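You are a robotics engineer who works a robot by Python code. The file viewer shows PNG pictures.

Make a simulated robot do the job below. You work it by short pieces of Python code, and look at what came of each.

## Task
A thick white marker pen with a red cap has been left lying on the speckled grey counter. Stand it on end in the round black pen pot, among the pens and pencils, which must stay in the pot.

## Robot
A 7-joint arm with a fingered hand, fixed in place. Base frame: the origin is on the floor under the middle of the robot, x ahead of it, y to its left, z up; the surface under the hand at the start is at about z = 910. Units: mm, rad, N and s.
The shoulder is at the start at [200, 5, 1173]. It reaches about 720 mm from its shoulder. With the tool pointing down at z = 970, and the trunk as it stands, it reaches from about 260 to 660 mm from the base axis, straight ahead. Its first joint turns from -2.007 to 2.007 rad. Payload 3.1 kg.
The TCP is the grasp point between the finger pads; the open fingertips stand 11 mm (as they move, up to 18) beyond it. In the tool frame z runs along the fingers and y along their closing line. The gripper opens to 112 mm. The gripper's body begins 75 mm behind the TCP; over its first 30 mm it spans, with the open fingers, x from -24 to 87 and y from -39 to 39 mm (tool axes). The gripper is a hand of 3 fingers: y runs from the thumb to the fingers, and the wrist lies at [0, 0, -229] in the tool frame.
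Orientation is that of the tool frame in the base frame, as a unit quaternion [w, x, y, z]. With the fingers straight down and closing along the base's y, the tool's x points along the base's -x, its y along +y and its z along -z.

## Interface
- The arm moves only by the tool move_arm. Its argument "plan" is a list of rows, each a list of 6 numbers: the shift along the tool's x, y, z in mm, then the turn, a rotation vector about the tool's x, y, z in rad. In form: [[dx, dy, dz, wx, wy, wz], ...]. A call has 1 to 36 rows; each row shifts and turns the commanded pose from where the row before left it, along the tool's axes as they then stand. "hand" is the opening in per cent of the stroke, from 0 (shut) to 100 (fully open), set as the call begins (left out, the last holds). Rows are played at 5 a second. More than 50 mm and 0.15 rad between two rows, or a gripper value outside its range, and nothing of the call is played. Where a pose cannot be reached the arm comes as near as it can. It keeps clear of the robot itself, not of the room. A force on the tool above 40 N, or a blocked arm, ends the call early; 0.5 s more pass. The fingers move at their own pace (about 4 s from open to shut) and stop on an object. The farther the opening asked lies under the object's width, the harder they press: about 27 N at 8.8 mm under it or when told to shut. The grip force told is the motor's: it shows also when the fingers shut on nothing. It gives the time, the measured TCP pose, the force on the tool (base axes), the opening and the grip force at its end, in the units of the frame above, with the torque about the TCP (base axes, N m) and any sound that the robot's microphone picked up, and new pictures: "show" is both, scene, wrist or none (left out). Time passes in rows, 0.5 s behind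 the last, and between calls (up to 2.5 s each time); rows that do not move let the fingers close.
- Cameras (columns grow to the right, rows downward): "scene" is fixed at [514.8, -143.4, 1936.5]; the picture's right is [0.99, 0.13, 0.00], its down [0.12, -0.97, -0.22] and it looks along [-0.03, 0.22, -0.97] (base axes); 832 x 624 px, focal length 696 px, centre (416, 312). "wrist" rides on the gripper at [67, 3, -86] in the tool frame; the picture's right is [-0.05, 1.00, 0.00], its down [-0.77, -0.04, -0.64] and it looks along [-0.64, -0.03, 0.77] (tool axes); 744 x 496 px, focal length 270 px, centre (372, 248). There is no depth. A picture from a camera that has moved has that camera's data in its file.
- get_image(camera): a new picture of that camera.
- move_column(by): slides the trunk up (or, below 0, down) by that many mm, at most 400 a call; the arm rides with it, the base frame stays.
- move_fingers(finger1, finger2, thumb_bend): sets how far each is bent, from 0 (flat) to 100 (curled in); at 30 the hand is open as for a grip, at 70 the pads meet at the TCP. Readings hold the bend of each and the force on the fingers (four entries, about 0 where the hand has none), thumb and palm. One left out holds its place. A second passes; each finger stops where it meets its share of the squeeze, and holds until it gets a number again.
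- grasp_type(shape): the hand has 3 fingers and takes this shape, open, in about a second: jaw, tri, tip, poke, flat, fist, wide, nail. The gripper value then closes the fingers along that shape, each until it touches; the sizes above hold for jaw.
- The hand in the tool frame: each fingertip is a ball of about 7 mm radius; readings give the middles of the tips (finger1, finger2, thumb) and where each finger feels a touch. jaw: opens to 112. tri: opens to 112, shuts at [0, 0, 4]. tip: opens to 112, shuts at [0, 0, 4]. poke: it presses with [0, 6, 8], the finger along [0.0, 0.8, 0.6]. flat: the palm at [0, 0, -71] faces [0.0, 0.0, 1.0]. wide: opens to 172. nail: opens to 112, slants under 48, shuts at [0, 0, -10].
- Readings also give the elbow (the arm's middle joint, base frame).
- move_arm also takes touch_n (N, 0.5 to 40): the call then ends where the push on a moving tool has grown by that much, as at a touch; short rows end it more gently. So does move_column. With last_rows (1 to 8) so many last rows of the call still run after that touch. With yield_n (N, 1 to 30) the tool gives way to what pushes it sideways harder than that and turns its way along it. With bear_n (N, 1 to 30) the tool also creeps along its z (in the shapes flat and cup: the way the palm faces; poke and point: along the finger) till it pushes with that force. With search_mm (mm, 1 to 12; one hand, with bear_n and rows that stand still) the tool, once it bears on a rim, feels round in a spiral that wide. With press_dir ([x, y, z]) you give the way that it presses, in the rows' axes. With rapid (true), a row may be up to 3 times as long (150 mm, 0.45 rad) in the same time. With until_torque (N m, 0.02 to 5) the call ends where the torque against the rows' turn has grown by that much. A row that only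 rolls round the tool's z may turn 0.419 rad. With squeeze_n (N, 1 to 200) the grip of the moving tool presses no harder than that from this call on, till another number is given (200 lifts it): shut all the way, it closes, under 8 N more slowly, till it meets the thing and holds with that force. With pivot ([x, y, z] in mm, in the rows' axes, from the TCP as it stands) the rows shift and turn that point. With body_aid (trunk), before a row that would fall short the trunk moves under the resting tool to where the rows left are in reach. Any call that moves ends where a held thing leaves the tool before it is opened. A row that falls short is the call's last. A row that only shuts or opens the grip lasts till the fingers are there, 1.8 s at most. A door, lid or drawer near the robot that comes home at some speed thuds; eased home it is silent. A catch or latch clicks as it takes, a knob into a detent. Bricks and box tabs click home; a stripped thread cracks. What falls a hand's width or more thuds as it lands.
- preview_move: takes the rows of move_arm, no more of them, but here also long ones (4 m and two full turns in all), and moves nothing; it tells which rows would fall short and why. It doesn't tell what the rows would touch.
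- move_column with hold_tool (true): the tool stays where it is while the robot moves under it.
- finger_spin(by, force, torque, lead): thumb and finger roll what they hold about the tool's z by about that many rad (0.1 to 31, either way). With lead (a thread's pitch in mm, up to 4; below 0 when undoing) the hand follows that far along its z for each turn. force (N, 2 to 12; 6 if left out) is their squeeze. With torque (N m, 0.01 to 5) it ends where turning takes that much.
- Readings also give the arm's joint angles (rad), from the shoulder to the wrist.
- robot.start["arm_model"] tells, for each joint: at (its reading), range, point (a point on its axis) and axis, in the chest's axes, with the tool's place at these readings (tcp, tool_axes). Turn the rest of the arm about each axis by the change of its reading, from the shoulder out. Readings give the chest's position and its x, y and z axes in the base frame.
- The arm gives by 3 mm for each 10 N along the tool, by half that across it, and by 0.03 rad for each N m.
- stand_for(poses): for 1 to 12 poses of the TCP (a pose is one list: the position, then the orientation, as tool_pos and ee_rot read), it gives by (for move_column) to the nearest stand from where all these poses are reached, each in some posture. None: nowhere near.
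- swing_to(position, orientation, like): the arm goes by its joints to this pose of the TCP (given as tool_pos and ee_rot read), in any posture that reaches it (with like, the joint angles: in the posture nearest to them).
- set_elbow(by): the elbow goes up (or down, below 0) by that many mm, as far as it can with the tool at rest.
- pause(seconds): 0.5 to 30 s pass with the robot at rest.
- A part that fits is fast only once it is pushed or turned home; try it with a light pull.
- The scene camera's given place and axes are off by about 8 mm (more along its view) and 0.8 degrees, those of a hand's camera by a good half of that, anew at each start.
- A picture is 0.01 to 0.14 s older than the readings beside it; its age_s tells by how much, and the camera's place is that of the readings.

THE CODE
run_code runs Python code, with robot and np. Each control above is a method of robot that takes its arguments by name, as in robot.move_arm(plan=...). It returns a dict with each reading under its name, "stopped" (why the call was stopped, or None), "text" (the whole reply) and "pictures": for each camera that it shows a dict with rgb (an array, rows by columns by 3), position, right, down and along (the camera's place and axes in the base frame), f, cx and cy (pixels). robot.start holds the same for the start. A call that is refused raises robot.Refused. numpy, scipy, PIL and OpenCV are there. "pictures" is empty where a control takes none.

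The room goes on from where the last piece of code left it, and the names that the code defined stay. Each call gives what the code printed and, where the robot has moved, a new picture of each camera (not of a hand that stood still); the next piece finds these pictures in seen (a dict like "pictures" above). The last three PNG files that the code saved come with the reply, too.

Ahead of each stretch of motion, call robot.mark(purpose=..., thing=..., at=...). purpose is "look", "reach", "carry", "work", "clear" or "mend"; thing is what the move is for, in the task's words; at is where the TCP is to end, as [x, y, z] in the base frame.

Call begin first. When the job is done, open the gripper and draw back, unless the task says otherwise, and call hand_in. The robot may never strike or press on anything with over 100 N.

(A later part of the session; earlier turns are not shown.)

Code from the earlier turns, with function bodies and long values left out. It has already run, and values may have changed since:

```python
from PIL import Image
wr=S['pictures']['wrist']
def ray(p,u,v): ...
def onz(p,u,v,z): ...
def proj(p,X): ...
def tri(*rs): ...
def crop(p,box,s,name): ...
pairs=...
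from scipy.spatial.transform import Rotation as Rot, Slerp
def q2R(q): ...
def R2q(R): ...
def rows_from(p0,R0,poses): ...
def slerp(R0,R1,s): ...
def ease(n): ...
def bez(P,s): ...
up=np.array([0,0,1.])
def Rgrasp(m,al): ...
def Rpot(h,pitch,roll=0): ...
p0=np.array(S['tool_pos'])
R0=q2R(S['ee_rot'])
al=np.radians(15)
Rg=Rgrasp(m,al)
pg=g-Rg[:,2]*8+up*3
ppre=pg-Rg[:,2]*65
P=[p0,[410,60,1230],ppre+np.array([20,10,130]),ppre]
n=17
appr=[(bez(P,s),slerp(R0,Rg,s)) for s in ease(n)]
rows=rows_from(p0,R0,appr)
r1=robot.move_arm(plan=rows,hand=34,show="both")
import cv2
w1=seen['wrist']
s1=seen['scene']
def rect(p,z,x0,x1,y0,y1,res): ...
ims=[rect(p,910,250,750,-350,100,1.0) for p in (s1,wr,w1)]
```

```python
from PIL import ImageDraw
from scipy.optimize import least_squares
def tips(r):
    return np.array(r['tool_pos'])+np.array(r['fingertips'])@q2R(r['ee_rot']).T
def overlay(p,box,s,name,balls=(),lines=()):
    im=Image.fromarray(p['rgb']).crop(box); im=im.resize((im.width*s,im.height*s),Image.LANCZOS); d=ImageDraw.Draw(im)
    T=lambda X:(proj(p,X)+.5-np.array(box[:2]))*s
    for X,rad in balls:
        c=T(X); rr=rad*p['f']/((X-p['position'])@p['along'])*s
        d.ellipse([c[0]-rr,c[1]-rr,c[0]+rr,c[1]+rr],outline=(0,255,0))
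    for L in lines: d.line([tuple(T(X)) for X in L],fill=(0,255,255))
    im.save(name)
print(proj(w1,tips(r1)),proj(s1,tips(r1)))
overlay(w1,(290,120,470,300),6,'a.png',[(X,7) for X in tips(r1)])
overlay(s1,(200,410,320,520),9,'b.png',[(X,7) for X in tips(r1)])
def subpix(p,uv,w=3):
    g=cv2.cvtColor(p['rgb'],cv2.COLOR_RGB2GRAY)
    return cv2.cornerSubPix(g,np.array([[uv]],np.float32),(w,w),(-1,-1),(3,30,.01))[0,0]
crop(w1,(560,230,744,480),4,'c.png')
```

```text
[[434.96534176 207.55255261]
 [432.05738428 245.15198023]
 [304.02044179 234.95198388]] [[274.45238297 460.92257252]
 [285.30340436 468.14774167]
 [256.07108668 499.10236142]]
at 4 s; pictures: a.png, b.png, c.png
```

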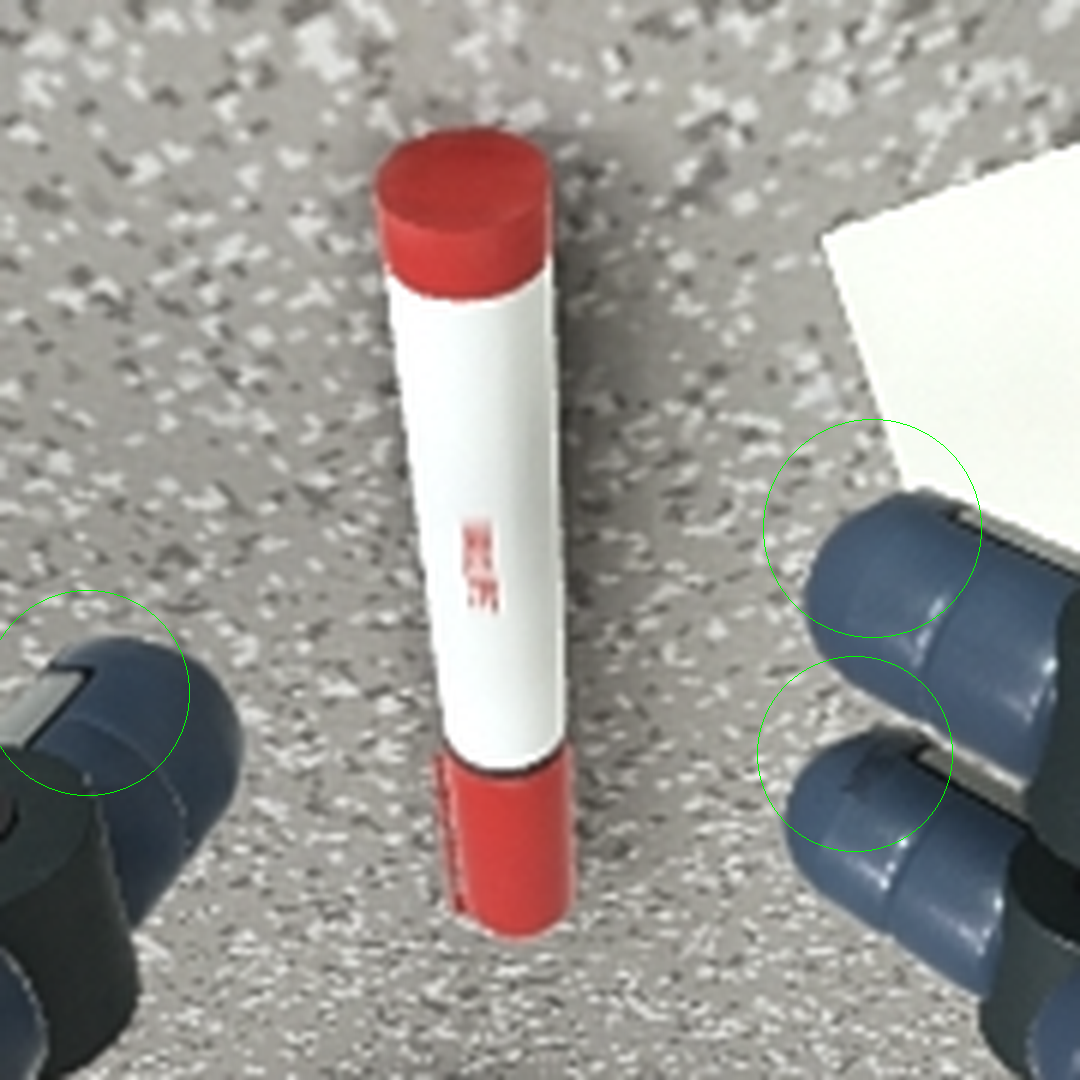

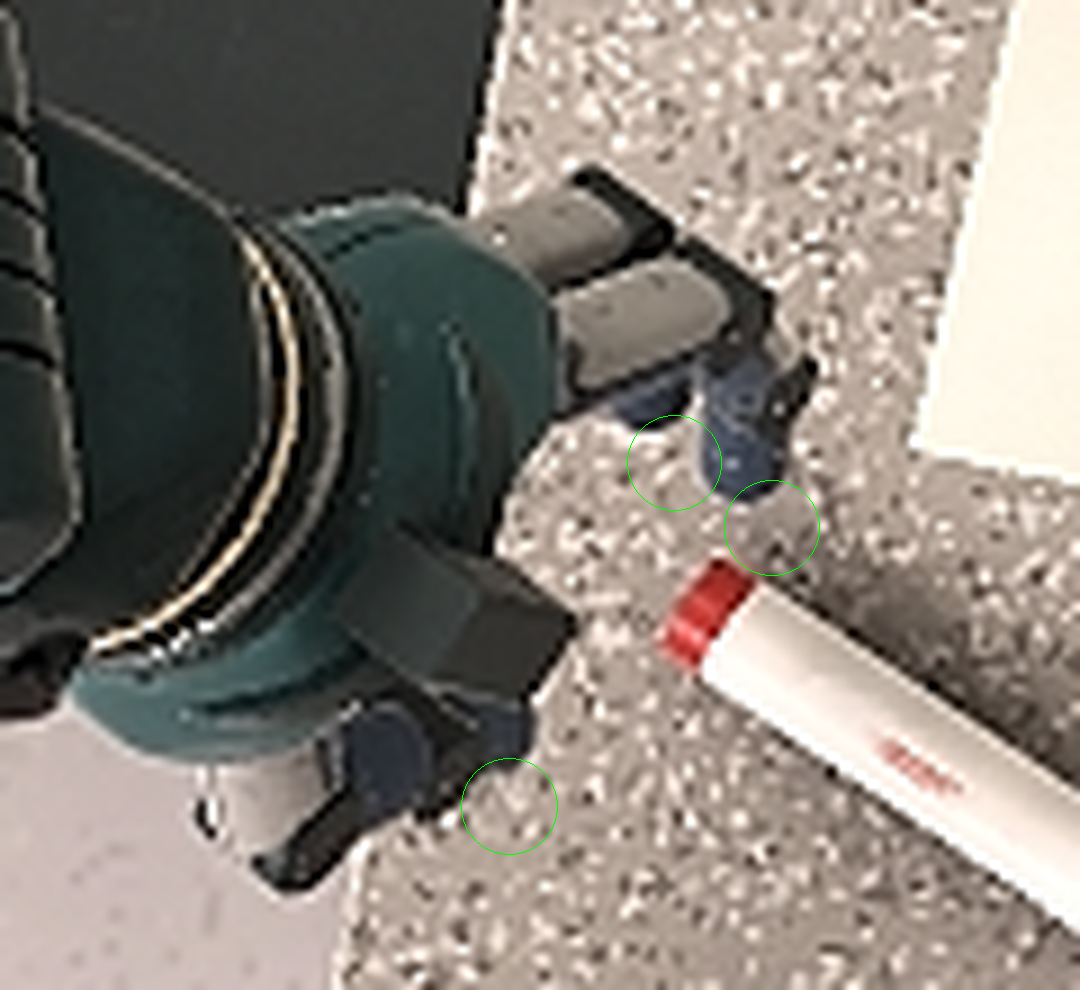

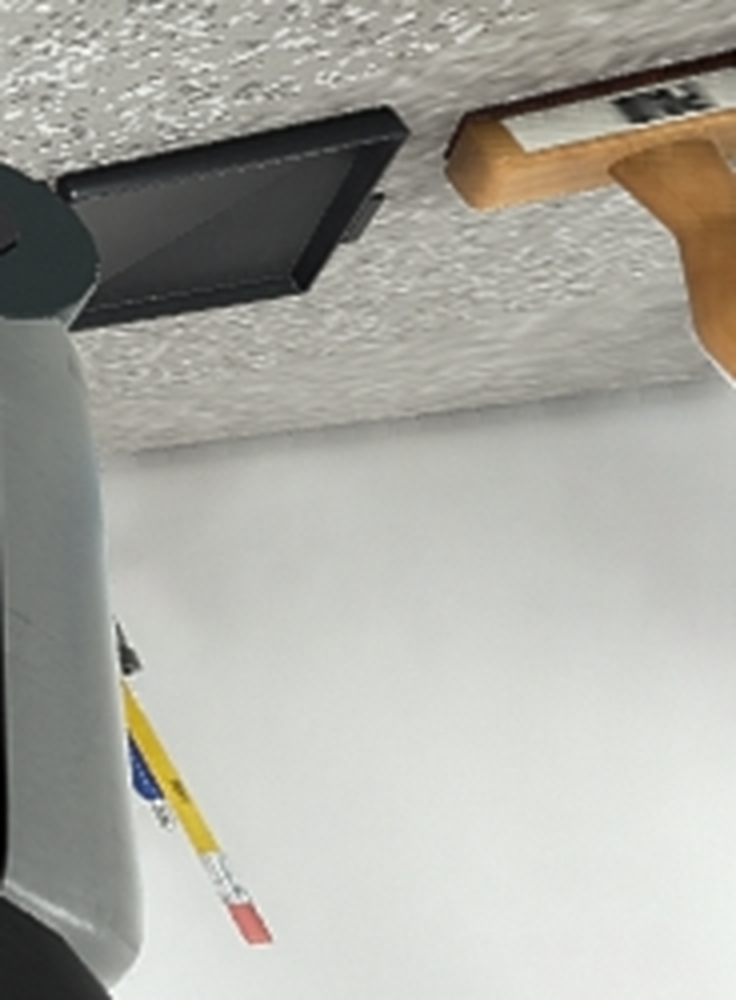

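```python
def corr(p,x):
    C=np.c_[p['right'],p['down'],p['along']]
    U,_,Vt=np.linalg.svd(C); C=U@Vt
    C2=C@Rot.from_rotvec(x[3:6]).as_matrix()
    q=dict(p); q['position']=np.array(p['position'])+C@x[:3]; q['right'],q['down'],q['along']=C2.T
    q['cx']=p['cx']-.5; q['cy']=p['cy']-.5
    return q
obs=[]
for i,(a,b) in enumerate(pairs[:8]):
    obs.append(('s',i,subpix(s1,a,2)));obs.append(('w0',i,np.array(b)-[0.0,0.3]))
    print(a,obs[-2][2],b,subpix(wr,b,2))
for i,(a,b) in list(enumerate(pairs))[8:]:
    obs.append(('s',i,np.array(a)));obs.append(('w0',i,np.array(b)))
for i,uv in [(0,(426.5,159)),(3,(683,66.5)),(2,(635,179))]:
    print(uv,subpix(w1,uv)); obs.append(('w1',i,subpix(w1,uv)))
T1=np.array(r1['tool_pos'])+np.array([[9.8,26,4.5],[-9.8,26,4.5],[0,-26.6,3.4]])@q2R(r1['ee_rot']).T
tipw=np.array([(908,598),(878,822),(141,738)])/6+[290,120]-.5
tipsn=np.array([(652,388),(745,455),(492,730)])/9+[200,410]-.5
X0=np.array([onz(wr,*b,910)[:2] for a,b in pairs])
def res(x):
    cams={'s':corr(s1,x[:6]),'w0':corr(wr,x[6:12]),'w1':corr(w1,x[6:12])}
    z=x[12]; X=x[13:].reshape(-1,2); r=[]
    for c,i,uv in obs: r+=list((proj(cams[c],[*X[i],z+(2 if i>=8 else 0)])-uv)/(1.5 if i>=8 else .8))
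    r+=list(((proj(cams['w1'],T1)-tipw)/1.5).ravel()); r+=list(((proj(cams['s'],T1)-tipsn)/1.).ravel())
    r+=list(x[:3]/[5,5,9])+list(x[3:6]/.009)+list(x[6:9]/3.5)+list(x[9:12]/.005)+[(z-910)/5]
    return np.array(r)
sol=least_squares(res,np.r_[np.zeros(12),910,X0.ravel()],x_scale='jac'); xc=sol.x
print(xc[:13].round(4),np.sqrt(np.diag(np.linalg.inv(sol.jac.T@sol.jac)))[:13].round(4)); print(sol.fun.round(1))
cs=corr(s1,xc[:6]); cw1=corr(w1,xc[6:12]); cw0=corr(wr,xc[6:12])
print('tail',tri(ray(cs,255+176/8-.5,450+210/8-.5),ray(cw1,290+464/6-.5,120+180/6-.5),ray(cw0,60+141/4-.5,50+80/4-.5)))
print('cap',tri(ray(cs,255+800/8-.5,450+643/8-.5),ray(cw1,290+517/6-.5,120+895/6-.5),ray(cw0,60+208/4-.5,50+429/4-.5)))
print('yel',tri(ray(cs,560+570/8-.5,400+236/8-.5),ray(cw1,560+259/4-.5,230+941/4-.5)))
print('blu',tri(ray(cs,560+760/8-.5,400+318/8-.5),ray(cw1,560+166/4-.5,230+828/4-.5)))
print('base',onz(cs,607.6,462.4,xc[12]+2),'rim',onz(cs,627,462.6,xc[12]+98))
```

```text
(301.5, 459.5) [300.54507 458.5909 ] (130, 92) [129.47287   91.644196]
(353, 470) [353.03287 470.20953] (154, 143) [153.73952 142.63614]
(370, 384) [370.71146 383.92627] (228.5, 145) [228.37921 144.41211]
(320.5, 375) [318.5615  374.66647] (213, 95) [213.  95.]
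(332, 342) [331.69968 342.33984] (247, 99.5) [245.75008   99.223625]
(383, 346) [383.1379  344.49915] (263.5, 148.5) [262.64368 148.07945]
(389, 263) [389. 263.] (336, 141.5) [335.07816 141.66563]
(340, 261) [339.46683 260.66605] (326, 90.5) [325.91678   89.466835]
(426.5, 159) [426.5347  159.28091]
(683, 66.5) [682.78625  67.55932]
(635, 179) [633.9292  178.75623]
[ 5.053000e-01  2.729900e+00 -5.918000e-01 -8.500000e-03  3.100000e-03
  1.800000e-03 -2.521500e+00 -3.622300e+00 -2.811300e+00  2.800000e-03
 -3.800000e-03 -1.500000e-03  9.135769e+02] [4.2879e+00 4.1773e+00 3.1880e+00 4.0000e-03 4.4000e-03 3.8000e-03
 5.1240e-01 5.5540e-01 9.8400e-01 3.5000e-03 2.8000e-03 2.4000e-03
 9.0600e-01]
[-0.3  0.7 -0.3 -0.1 -0.5  0.   0.1  0.4 -0.3 -0.1 -0.3 -0.4  2.1 -0.9
 -0.4 -0.6 -0.1 -0.6 -0.6  0.3 -0.7  0.7  0.9  0.4  0.2  0.6  0.6 -0.4
  0.2  0.4  0.4 -0.2 -0.7 -0.1  0.1  0.5  0.3 -0.5 -0.6 -0.3 -0.4 -0.3
 -0.1  0.2  0.5  0.1 -0.4 -0.5  0.2  0.6 -0.1 -0.6 -0.1 -0.5 -0.2  1.1
 -0.1 -0.3  0.4  0.1 -0.4 -0.2  0.1  0.5 -0.1 -0.9  0.3  0.2 -0.7 -1.
 -0.8  0.6 -0.8 -0.3  0.7]
tail (array([ 323.82956258, -187.01594365,  921.12017948]), [np.float64(0.8626052815380925), np.float64(0.2724905980602639), np.float64(0.9738965694867263)])
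cap (array([ 445.83349657, -245.77524851,  921.13035426]), [np.float64(0.7913175245601116), np.float64(0.9796751088385787), np.float64(1.4404235267295695)])
yel (array([ 770.37460627,  -71.62119698, 1086.16432755]), [np.float64(0.9255230954981517), np.float64(0.9255230954981657)])
blu (array([ 809.23230967,  -78.55685876, 1057.16519066]), [np.float64(0.3705271119045191), np.float64(0.37052711190449333)])
base [ 791.44933371 -109.25622843  915.5769019 ] rim [ 790.56176191 -109.82043302 1011.5769019 ]
at 4 s; pictures: none, as the robot has not moved
```

```python
tail=np.array([323.8,-187.0,921.2]); cap=np.array([445.8,-245.8,921.2]); m=(cap-tail)/np.linalg.norm(cap-tail)
Rg=Rgrasp(m,al)
pg=tail+m*18; pg[2]=926.0
pc=np.array(r1['tool_pos']);Rc=q2R(r1['ee_rot'])
ss=[.15,.35,.55,.72,.85,.92,.96,.98,1]
poses=[(bez([pc,pg+[-3,1.5,30],pg],s),slerp(Rc,Rg,s)) for s in ss]
print(pg)
robot.mark(purpose="reach",thing="white marker pen with a red cap",at=[float(x) for x in pg])
r2=robot.move_arm(plan=rows_from(pc,Rc,poses),hand=28,touch_n=3,show="wrist")
print(r2['text'])
```

```text
[ 340.01495027 -194.81507439  926.        ]
t: 7.7
tool_pos: [341.3, -194.9, 925.5]
ee_rot: [0.124, 0.221, 0.967, -0.03]
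contact_force: [-0.2, 0.3, -0.1]
ft_torque: [-0.01, 0.01, -0.03]
grip_width: 32.2
grasp_force: 0.0
shape: jaw
bend: [59.0, 59.0, 58.0]
finger forces: [0.1, 0.0, 0.0, 0.0, 0.1, 0.0]
fingertips: [[9.1, 21.4, 3.9], [-9.4, 21.3, 4.2], [0.1, -23.0, 2.6]]
joint angles: [1.904, -1.772, 0.679, 2.138, -0.784, 0.115, -0.483]
elbow: [187.3, -155.5, 1350.9]
joints allow a turn about the tool's z of: [3.665, -4.538]
trunk travel left (down, up): [-770.0, 220.0]
chest position: [1.1, 0.4, 1190.5]
chest axes: [[1.0, 0.0, 0.0001], [0.0, 1.0, 0.0004], [-0.0001, -0.0004, 1.0]]
at 8 s; pictures: scene, wrist
```

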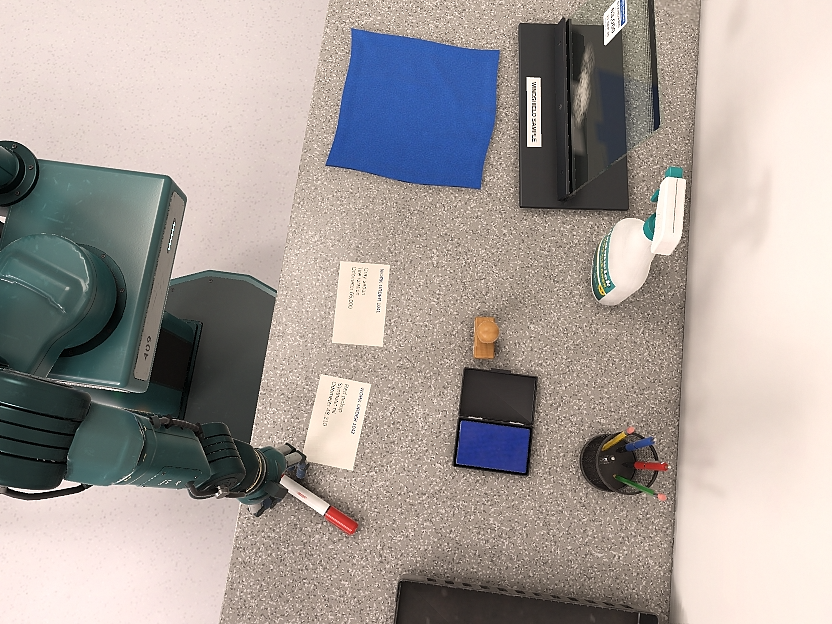

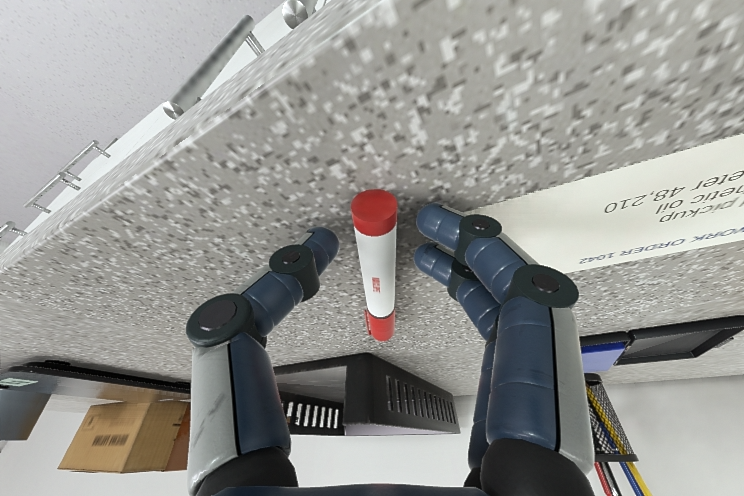

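```python
w2=seen['wrist']; s2=seen['scene']; cw2=corr(w2,xc[6:12])
overlay(cw2,(290,170,470,350),6,'a.png',[(X,7) for X in tips(r2)],[[tail,cap]])
print(tips(r2))
print(tri(ray(cs,255+176/8-.5,450+210/8-.5),ray(cw1,290+464/6-.5,120+180/6-.5),ray(cw2,373.5,205)))
# counter height by texture correlation between two wrist views
for z in np.arange(906,918,1.):
    a=rect(cw1,z,295,355,-165,-100,.5).mean(2); b=rect(cw2,z,295,355,-165,-100,.5).mean(2)
    print(z,np.corrcoef(a.ravel(),b.ravel())[0,1].round(3),np.round(cv2.phaseCorrelate(a,b)[0],1)*.5)
crop(w2,(560,350,700,496),7,'b.png')
```

```text
[[ 343.55585409 -172.24743863  919.35568673]
 [ 359.70479081 -180.13925271  923.74671318]
 [ 331.80218295 -215.86368888  923.03317617]]
(array([ 324.34046816, -187.38869169,  920.81458267]), [np.float64(0.6667102351044618), np.float64(0.08103743342981276), np.float64(0.6953203737425163)])
906.0 0.237 [ 1.6  -0.05]
907.0 0.257 [1.  0.3]
908.0 0.282 [0.75 0.5 ]
909.0 0.303 [0.5  0.65]
910.0 0.311 [0.6  0.95]
911.0 0.296 [0.45 0.8 ]
912.0 0.257 [0.1 1.1]
913.0 0.207 [-0.2  1.5]
914.0 0.163 [-0.4   1.85]
915.0 0.126 [ 0.25 19.85]
916.0 0.109 [ 0.6 20.1]
917.0 0.108 [-0.25 20.  ]
at 8 s; pictures: a.png, b.png
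```

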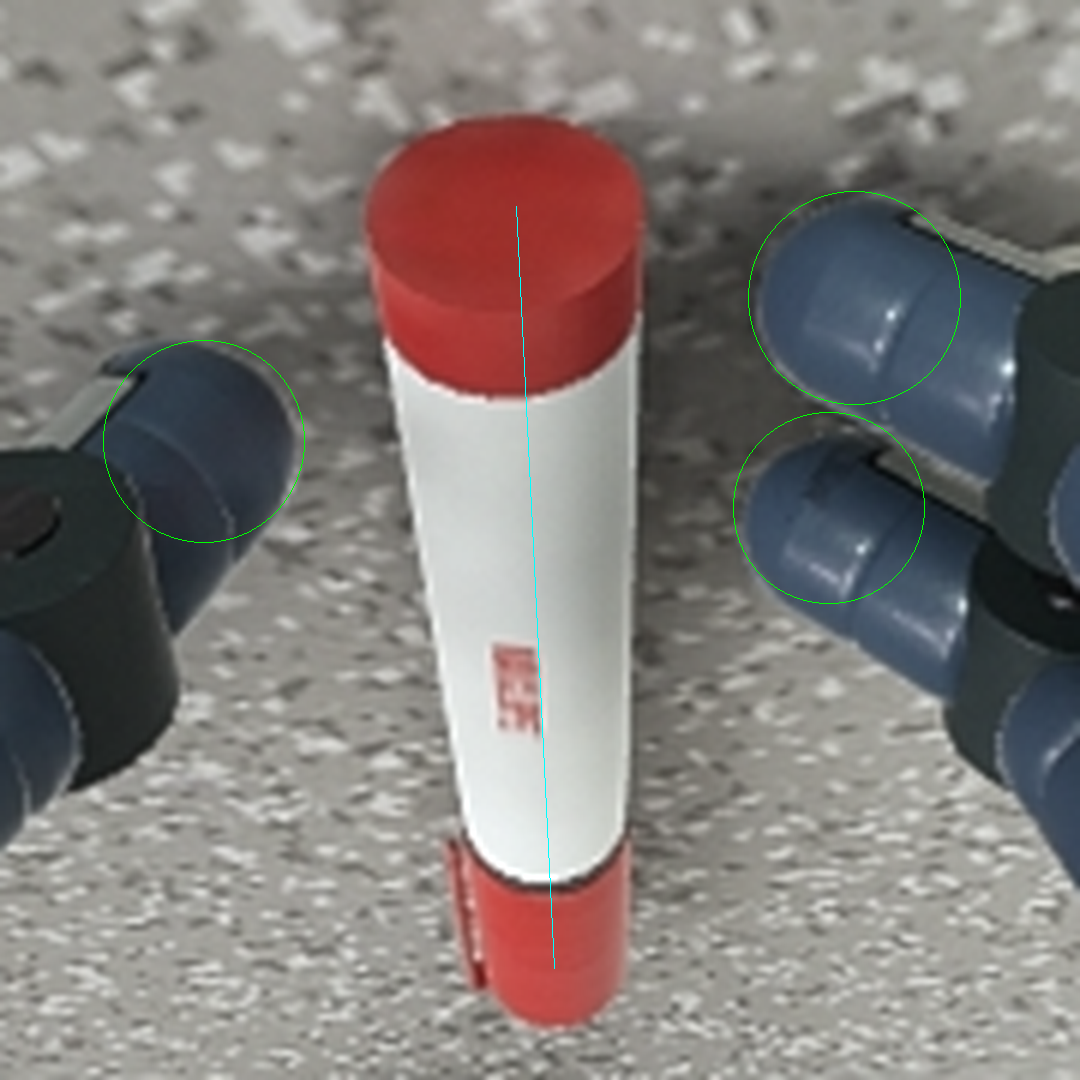

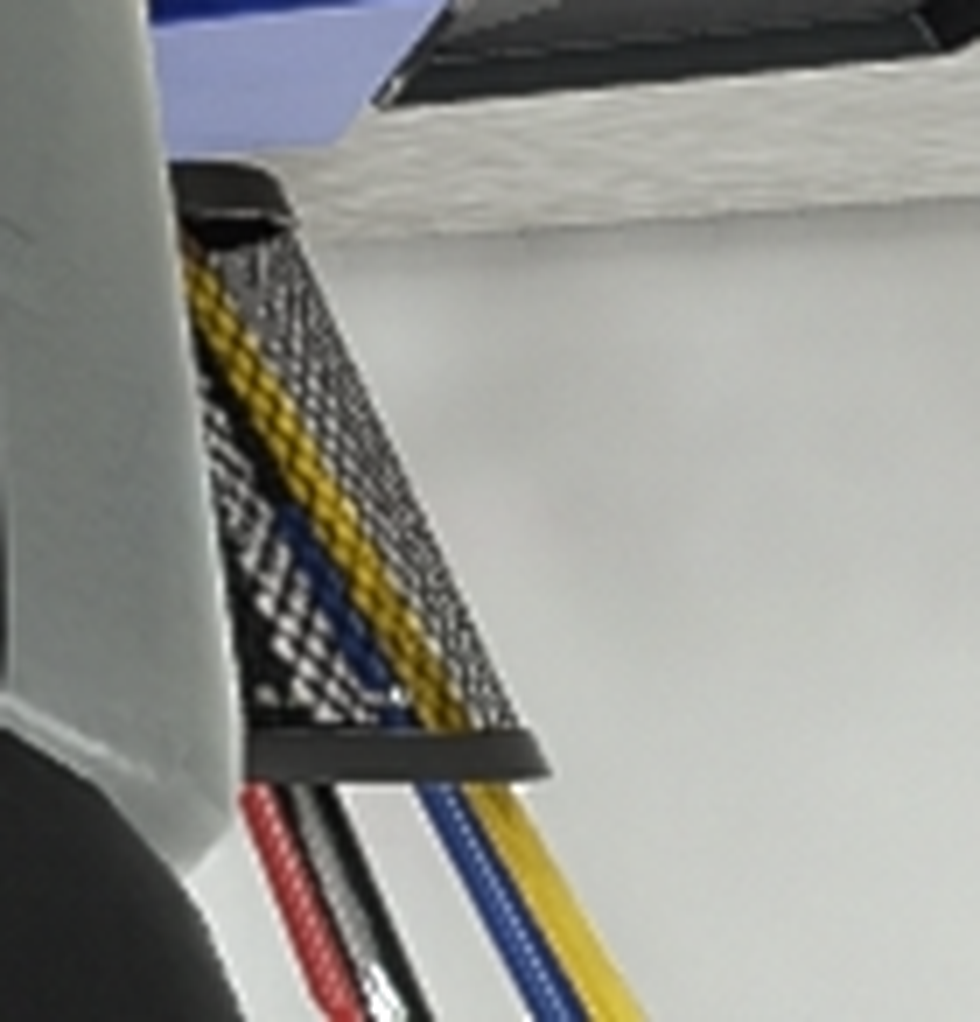

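```python
pc=np.array(r2['tool_pos']);Rc=q2R(r2['ee_rot'])
pt=pc+[0,0,-1.2]
robot.mark(purpose="reach",thing="white marker pen with a red cap",at=[float(x) for x in pt])
r3=robot.move_arm(plan=rows_from(pc,Rc,[(pt,Rc)]*5),hand=0,squeeze_n=12,show="wrist")
print(r3['text'])
```

```text
t: 9.1
tool_pos: [340.7, -194.6, 926.0]
ee_rot: [0.125, 0.222, 0.967, -0.03]
contact_force: [0.4, 0.7, -0.3]
mean force: [0.02, 0.4, 1.07]
ft_torque: [0.01, 0.01, -0.02]
grip_width: 13.8
grasp_force: 11.9
shape: jaw
bend: [65.0, 66.0, 65.0]
finger forces: [2.8, 2.2, 0.0, 0.0, 4.5, 0.1]
fingertips: [[10.5, 14.2, 3.5], [-9.5, 12.9, 4.5], [0.4, -12.9, 3.4]]
touch: [[10.0, 8.9, 4.1], [-8.8, 7.6, 6.1], [-0.5, -8.0, 5.2]]
joint angles: [1.911, -1.78, 0.684, 2.133, -0.785, 0.115, -0.48]
elbow: [184.7, -156.7, 1350.2]
joints allow a turn about the tool's z of: [3.665, -4.538]
trunk travel left (down, up): [-770.0, 220.0]
chest position: [1.1, 0.5, 1190.5]
chest axes: [[1.0, 0.0, 0.0001], [0.0, 1.0, 0.0004], [-0.0001, -0.0004, 1.0]]
at 9 s; pictures: scene, wrist
```

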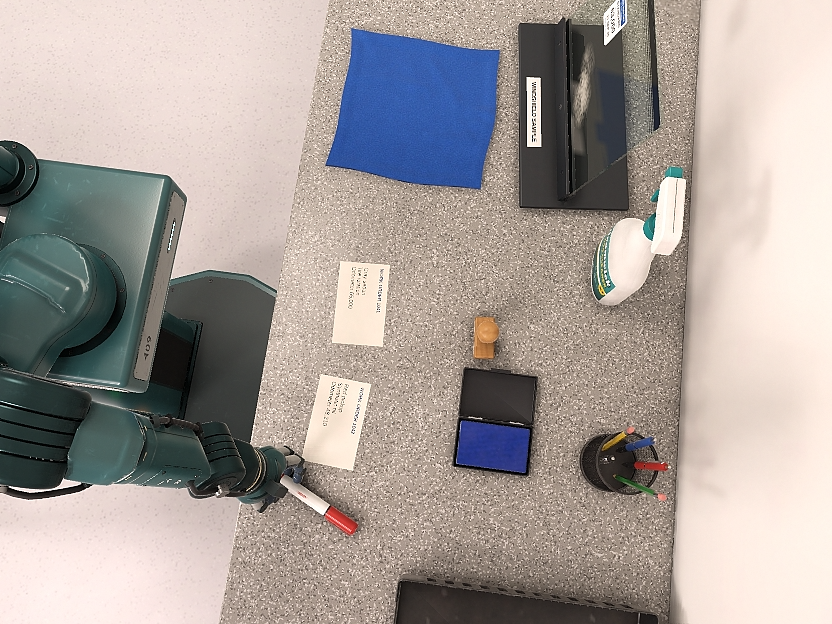

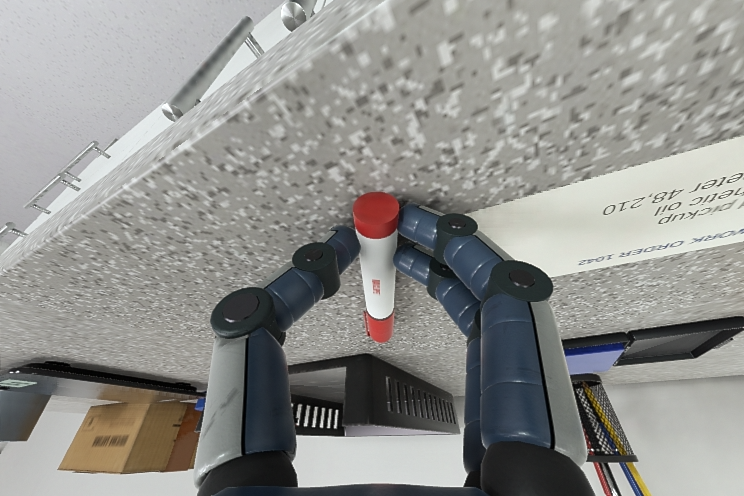

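```python
w3=seen['wrist']
pc=np.array(r3['tool_pos']);Rc=q2R(r3['ee_rot'])
robot.mark(purpose="carry",thing="white marker pen with a red cap",at=[775.,-130.,1032.])
poses=[(pc+np.array(d),Rc) for d in ([0,0,6],[0,0,15],[1,0,28],[3,0,44],[6,0,60])]
r4=robot.move_arm(plan=rows_from(pc,Rc,poses),show="wrist")
print(r4['text'])
w4=r4['pictures']['wrist']
Image.fromarray(np.hstack([w['rgb'][170:360,310:450] for w in (w3,w4)])).resize((1400,950),Image.LANCZOS).save('a.png')
```

```text
t: 10.5
tool_pos: [347.2, -195.7, 984.2]
ee_rot: [0.125, 0.222, 0.967, -0.03]
contact_force: [1.4, -0.6, 0.3]
ft_torque: [0.01, -0.01, -0.03]
grip_width: 13.8
grasp_force: 11.8
shape: jaw
bend: [66.0, 66.0, 66.0]
finger forces: [5.4, 4.2, 0.0, 0.0, 9.3, 0.0]
fingertips: [[10.2, 12.3, 4.5], [-9.5, 12.9, 4.5], [0.0, -11.4, 3.1]]
touch: [[10.7, 8.4, 4.4], [-9.0, 7.7, 5.5], [-0.2, -6.7, 4.4]]
joint angles: [1.504, -1.377, 0.328, 2.412, -0.478, 0.176, -0.787]
elbow: [176.6, -154.4, 1402.1]
joints allow a turn about the tool's z of: [4.014, -2.618]
trunk travel left (down, up): [-770.0, 220.0]
chest position: [0.9, -0.4, 1188.8]
chest axes: [[1.0, 0.0, -0.0004], [0.0, 1.0, 0.0004], [0.0004, -0.0004, 1.0]]
at 11 s; pictures: scene, wrist, a.png
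```

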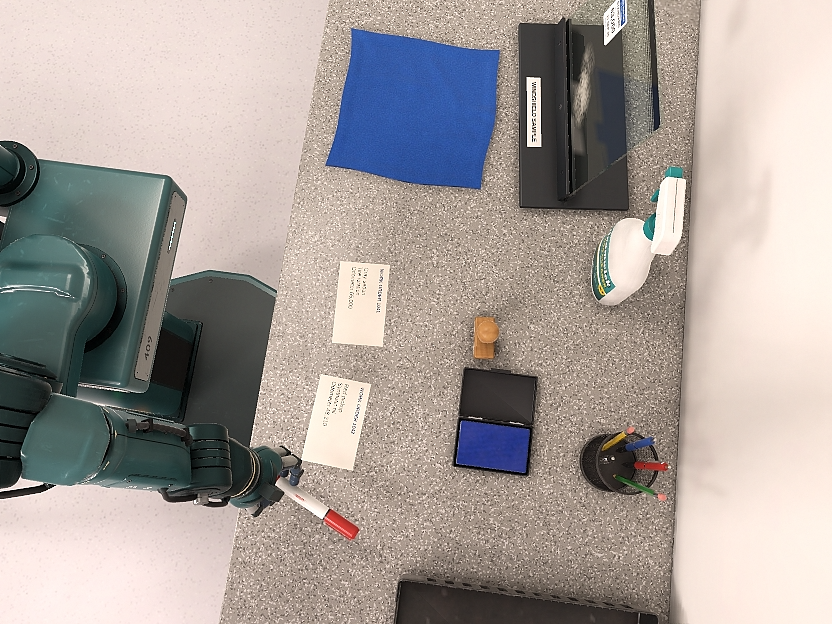

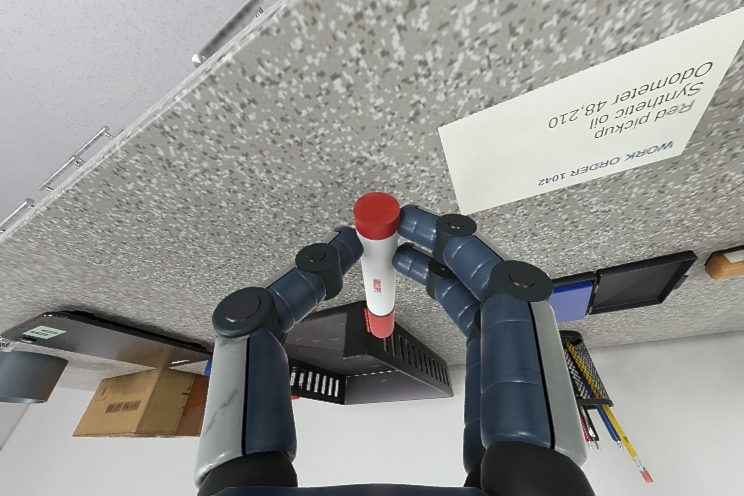

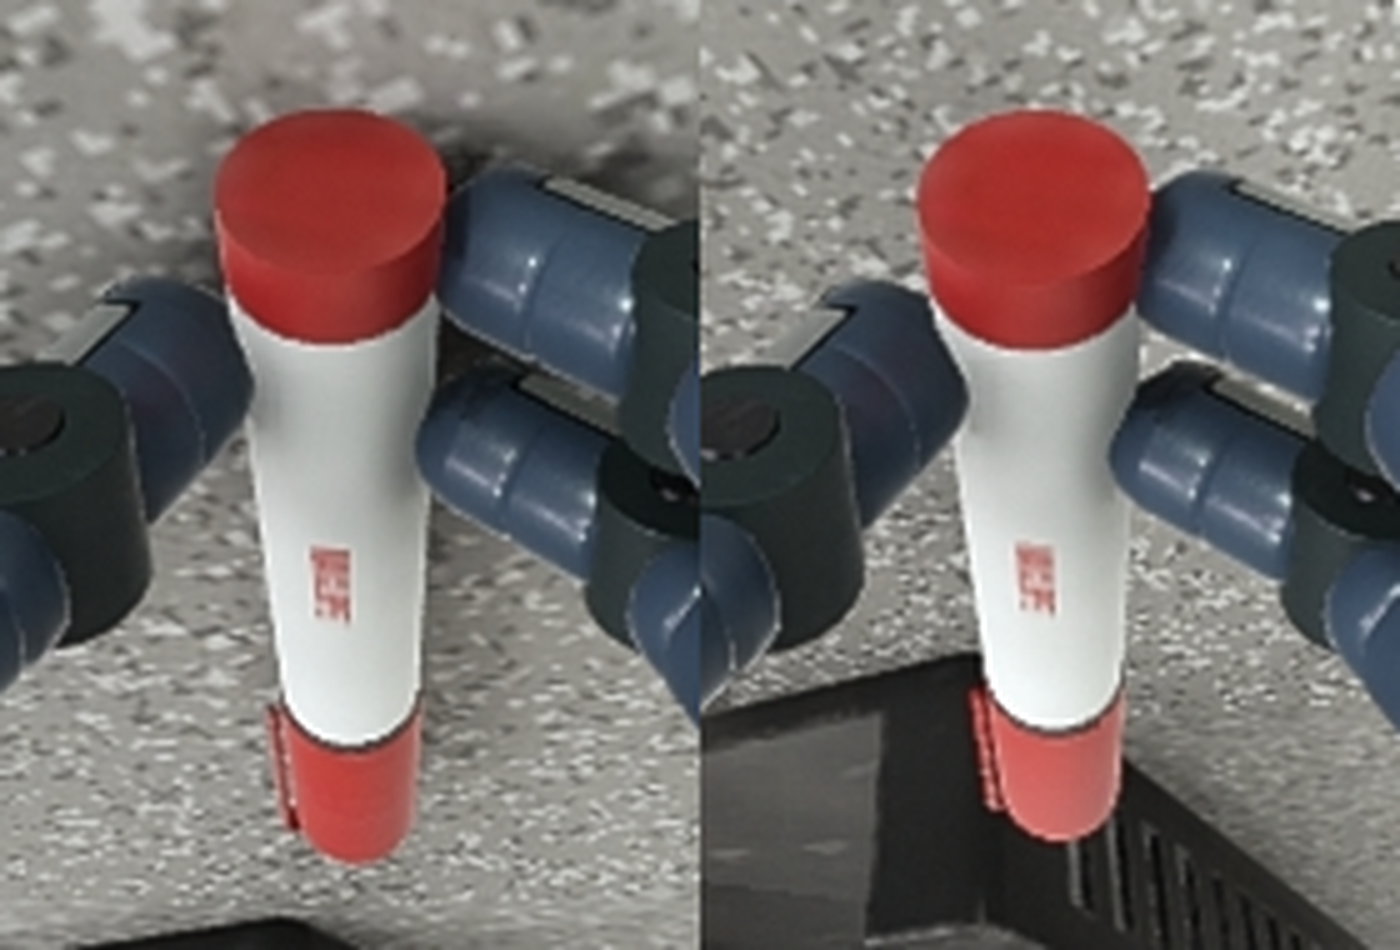

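```python
w4=seen['wrist']; s4=seen['scene']; cw4=corr(w4,xc[6:12])
crop(w4,(545,320,675,490),7,'a.png')
crop(s4,(235,430,375,550),8,'b.png')
crop(w4,(310,170,450,360),5,'c.png')
```

```text
at 11 s; pictures: a.png, b.png, c.png
```

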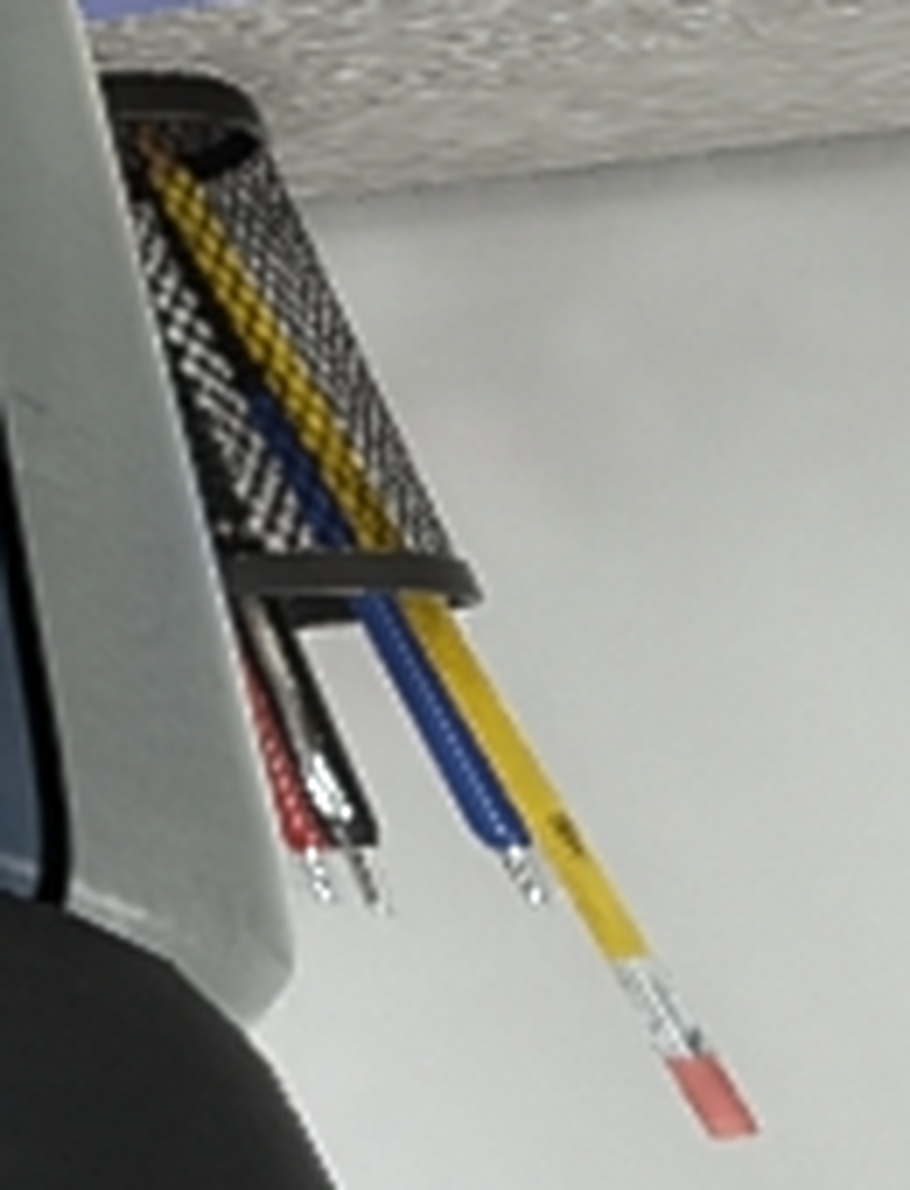

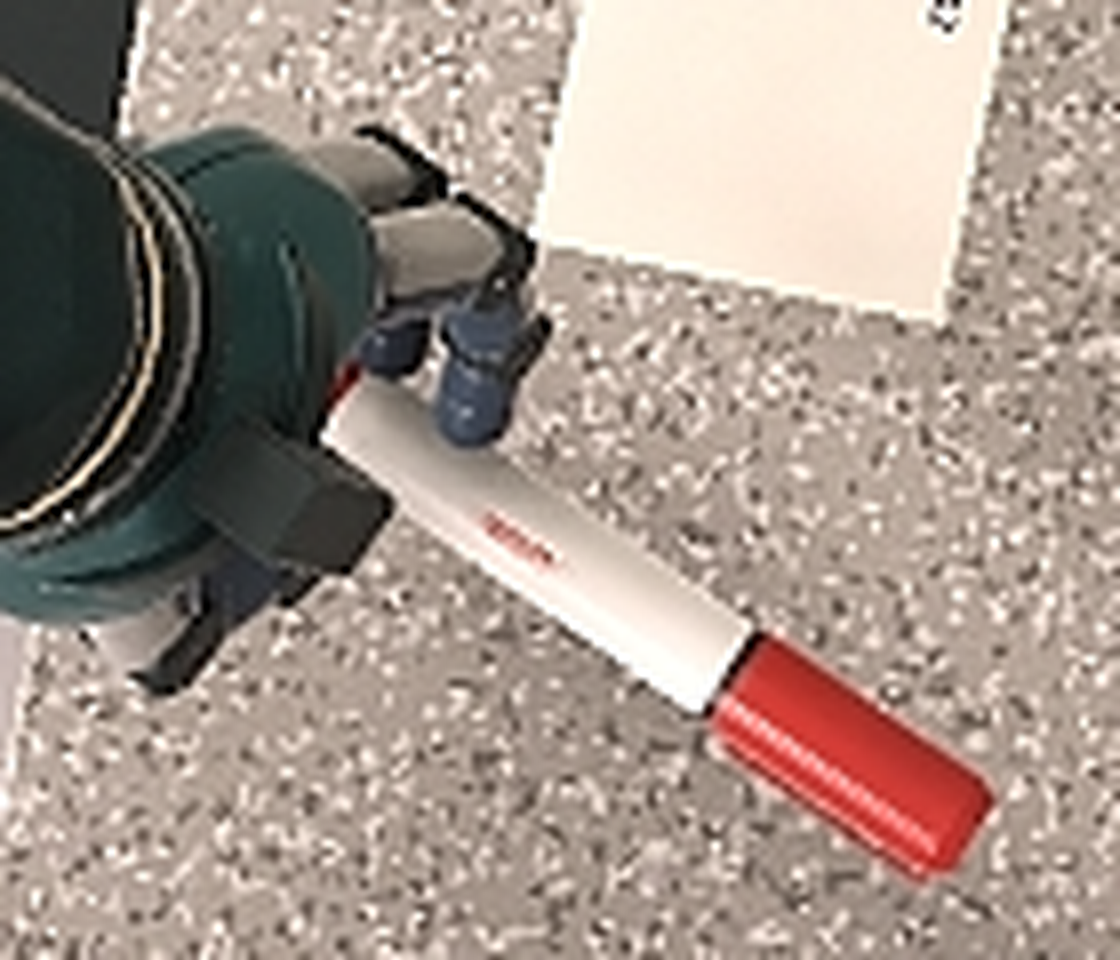

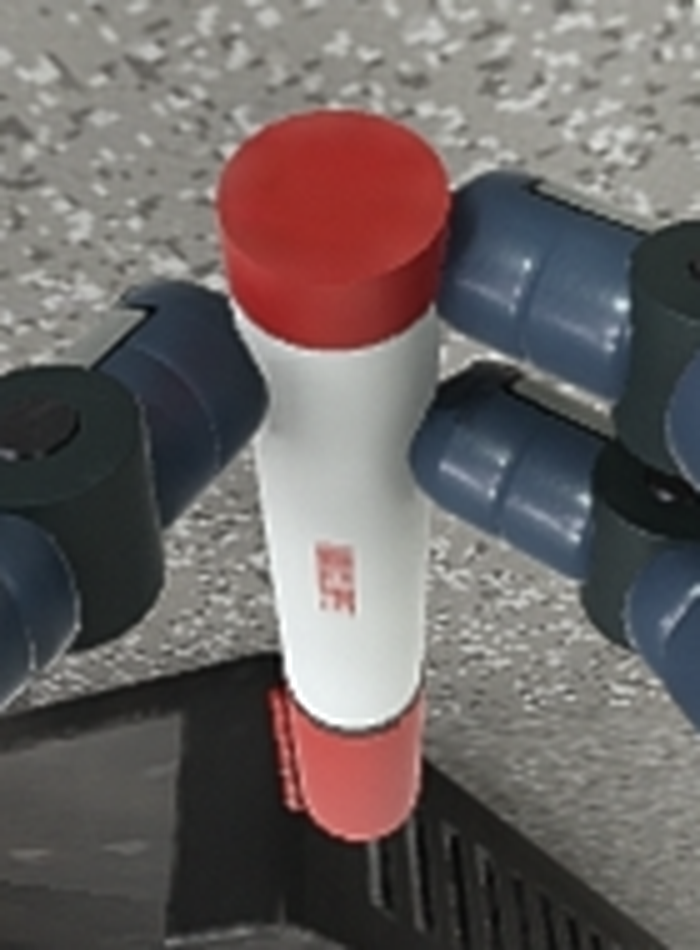

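```python
A=lambda u,v:ray(cs,560+u/8-.5,400+v/8-.5)
B=lambda u,v:ray(cw4,545+u/7-.5,320+v/7-.5)
tops={}
for n,a,b in [('yel',(570,236),(735,1135)),('blu',(760,318),(538,905)),('blk',(424,467),(378,912)),('red',(875,537),(328,902))]:
    X,e=tri(A(*a),B(*b)); tops[n]=X; print(n,X.round(1),round(e[0],1))
def Az(u,v,z):
    o,d=A(u,v); return o+d*(z-o[2])/d[2]
tops['grn']=Az(822,780,tops['yel'][2])
print('grn',tops['grn'],[Az(*uv,914) for uv in ((425,603),(495,518),(447,405))])
print('rim h',cw2['position'], [ (lambda o,d:o+d*(791-o[0])/d[0])(*ray(cw2,560+550/7-.5,350+775/7-.5))])
pc=np.array(r4['tool_pos']);Rc=q2R(r4['ee_rot'])
capX,e=tri(ray(cs,235+968/8-.5,430+838/8-.5),ray(cw4,310+359/5-.5,170+812/5-.5)); print(capX,e)
capT=Rc.T@(capX-pc)
o,d=ray(cw4,310+334/5-.5,170+197/5-.5)
tailX=o+d*np.linalg.norm(np.array([324.3,-187.4,920.8])-cw2['position'])
tailT=Rc.T@(tailX-pc); print(tailT,capT,np.linalg.norm(capT-tailT),np.degrees(np.arctan2((capT-tailT)[2],-(capT-tailT)[0])))
# finger joints from the wrist picture (side caps at about x=+9 from each finger's plane)
for n,uv,x in [('thPIP',(241,305),9),('thDIP',(316,255),8),('fPIP',(521,277),19),('fDIP',(456,223),18)]:
    o,d=ray(cw4,*uv); o=Rc.T@(o-pc); d=Rc.T@d; print(n,(o+d*(x-o[0])/d[0]).round(1))
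print('tray',tri(ray(cs,657,614),ray(cw4,454,397)))
```

```text
yel [ 770.3  -71.7 1086.2] 0.9
blu [ 809.2  -78.3 1057.1] 0.6
blk [ 758.8 -108.  1057.3] 0.2
red [ 828.7 -109.4 1056.9] 0.6
grn [ 812.16358603 -147.29642906 1086.24346215] [array([ 800.17543328, -125.74026993,  914.        ]), array([ 811.68510184, -109.31893045,  914.        ]), array([801.85655746, -90.5067229 , 914.        ])]
rim h [ 262.03597695 -155.61699744  990.88684413] [array([ 791.        ,  -68.74482439, 1009.46906348])]
[ 451.23245198 -245.28236847  980.10883584] [np.float64(0.010510956242954108), np.float64(0.010510956242898445)]
[18.71439062  1.10405915 -0.63823554] [-110.39414406    0.80554466   33.32242499] 133.50067154748592 14.737225171752497
thPIP [  9.  -39.1 -35.2]
thDIP [  8.  -20.9 -12.7]
fPIP [ 19.   37.4 -37. ]
fDIP [ 18.   27.6 -10.5]
tray (array([ 850.15713078, -293.56161835,  979.1709573 ]), [np.float64(0.5810320007980141), np.float64(0.5810320007979625)])
at 11 s; pictures: none, as the robot has not moved
```

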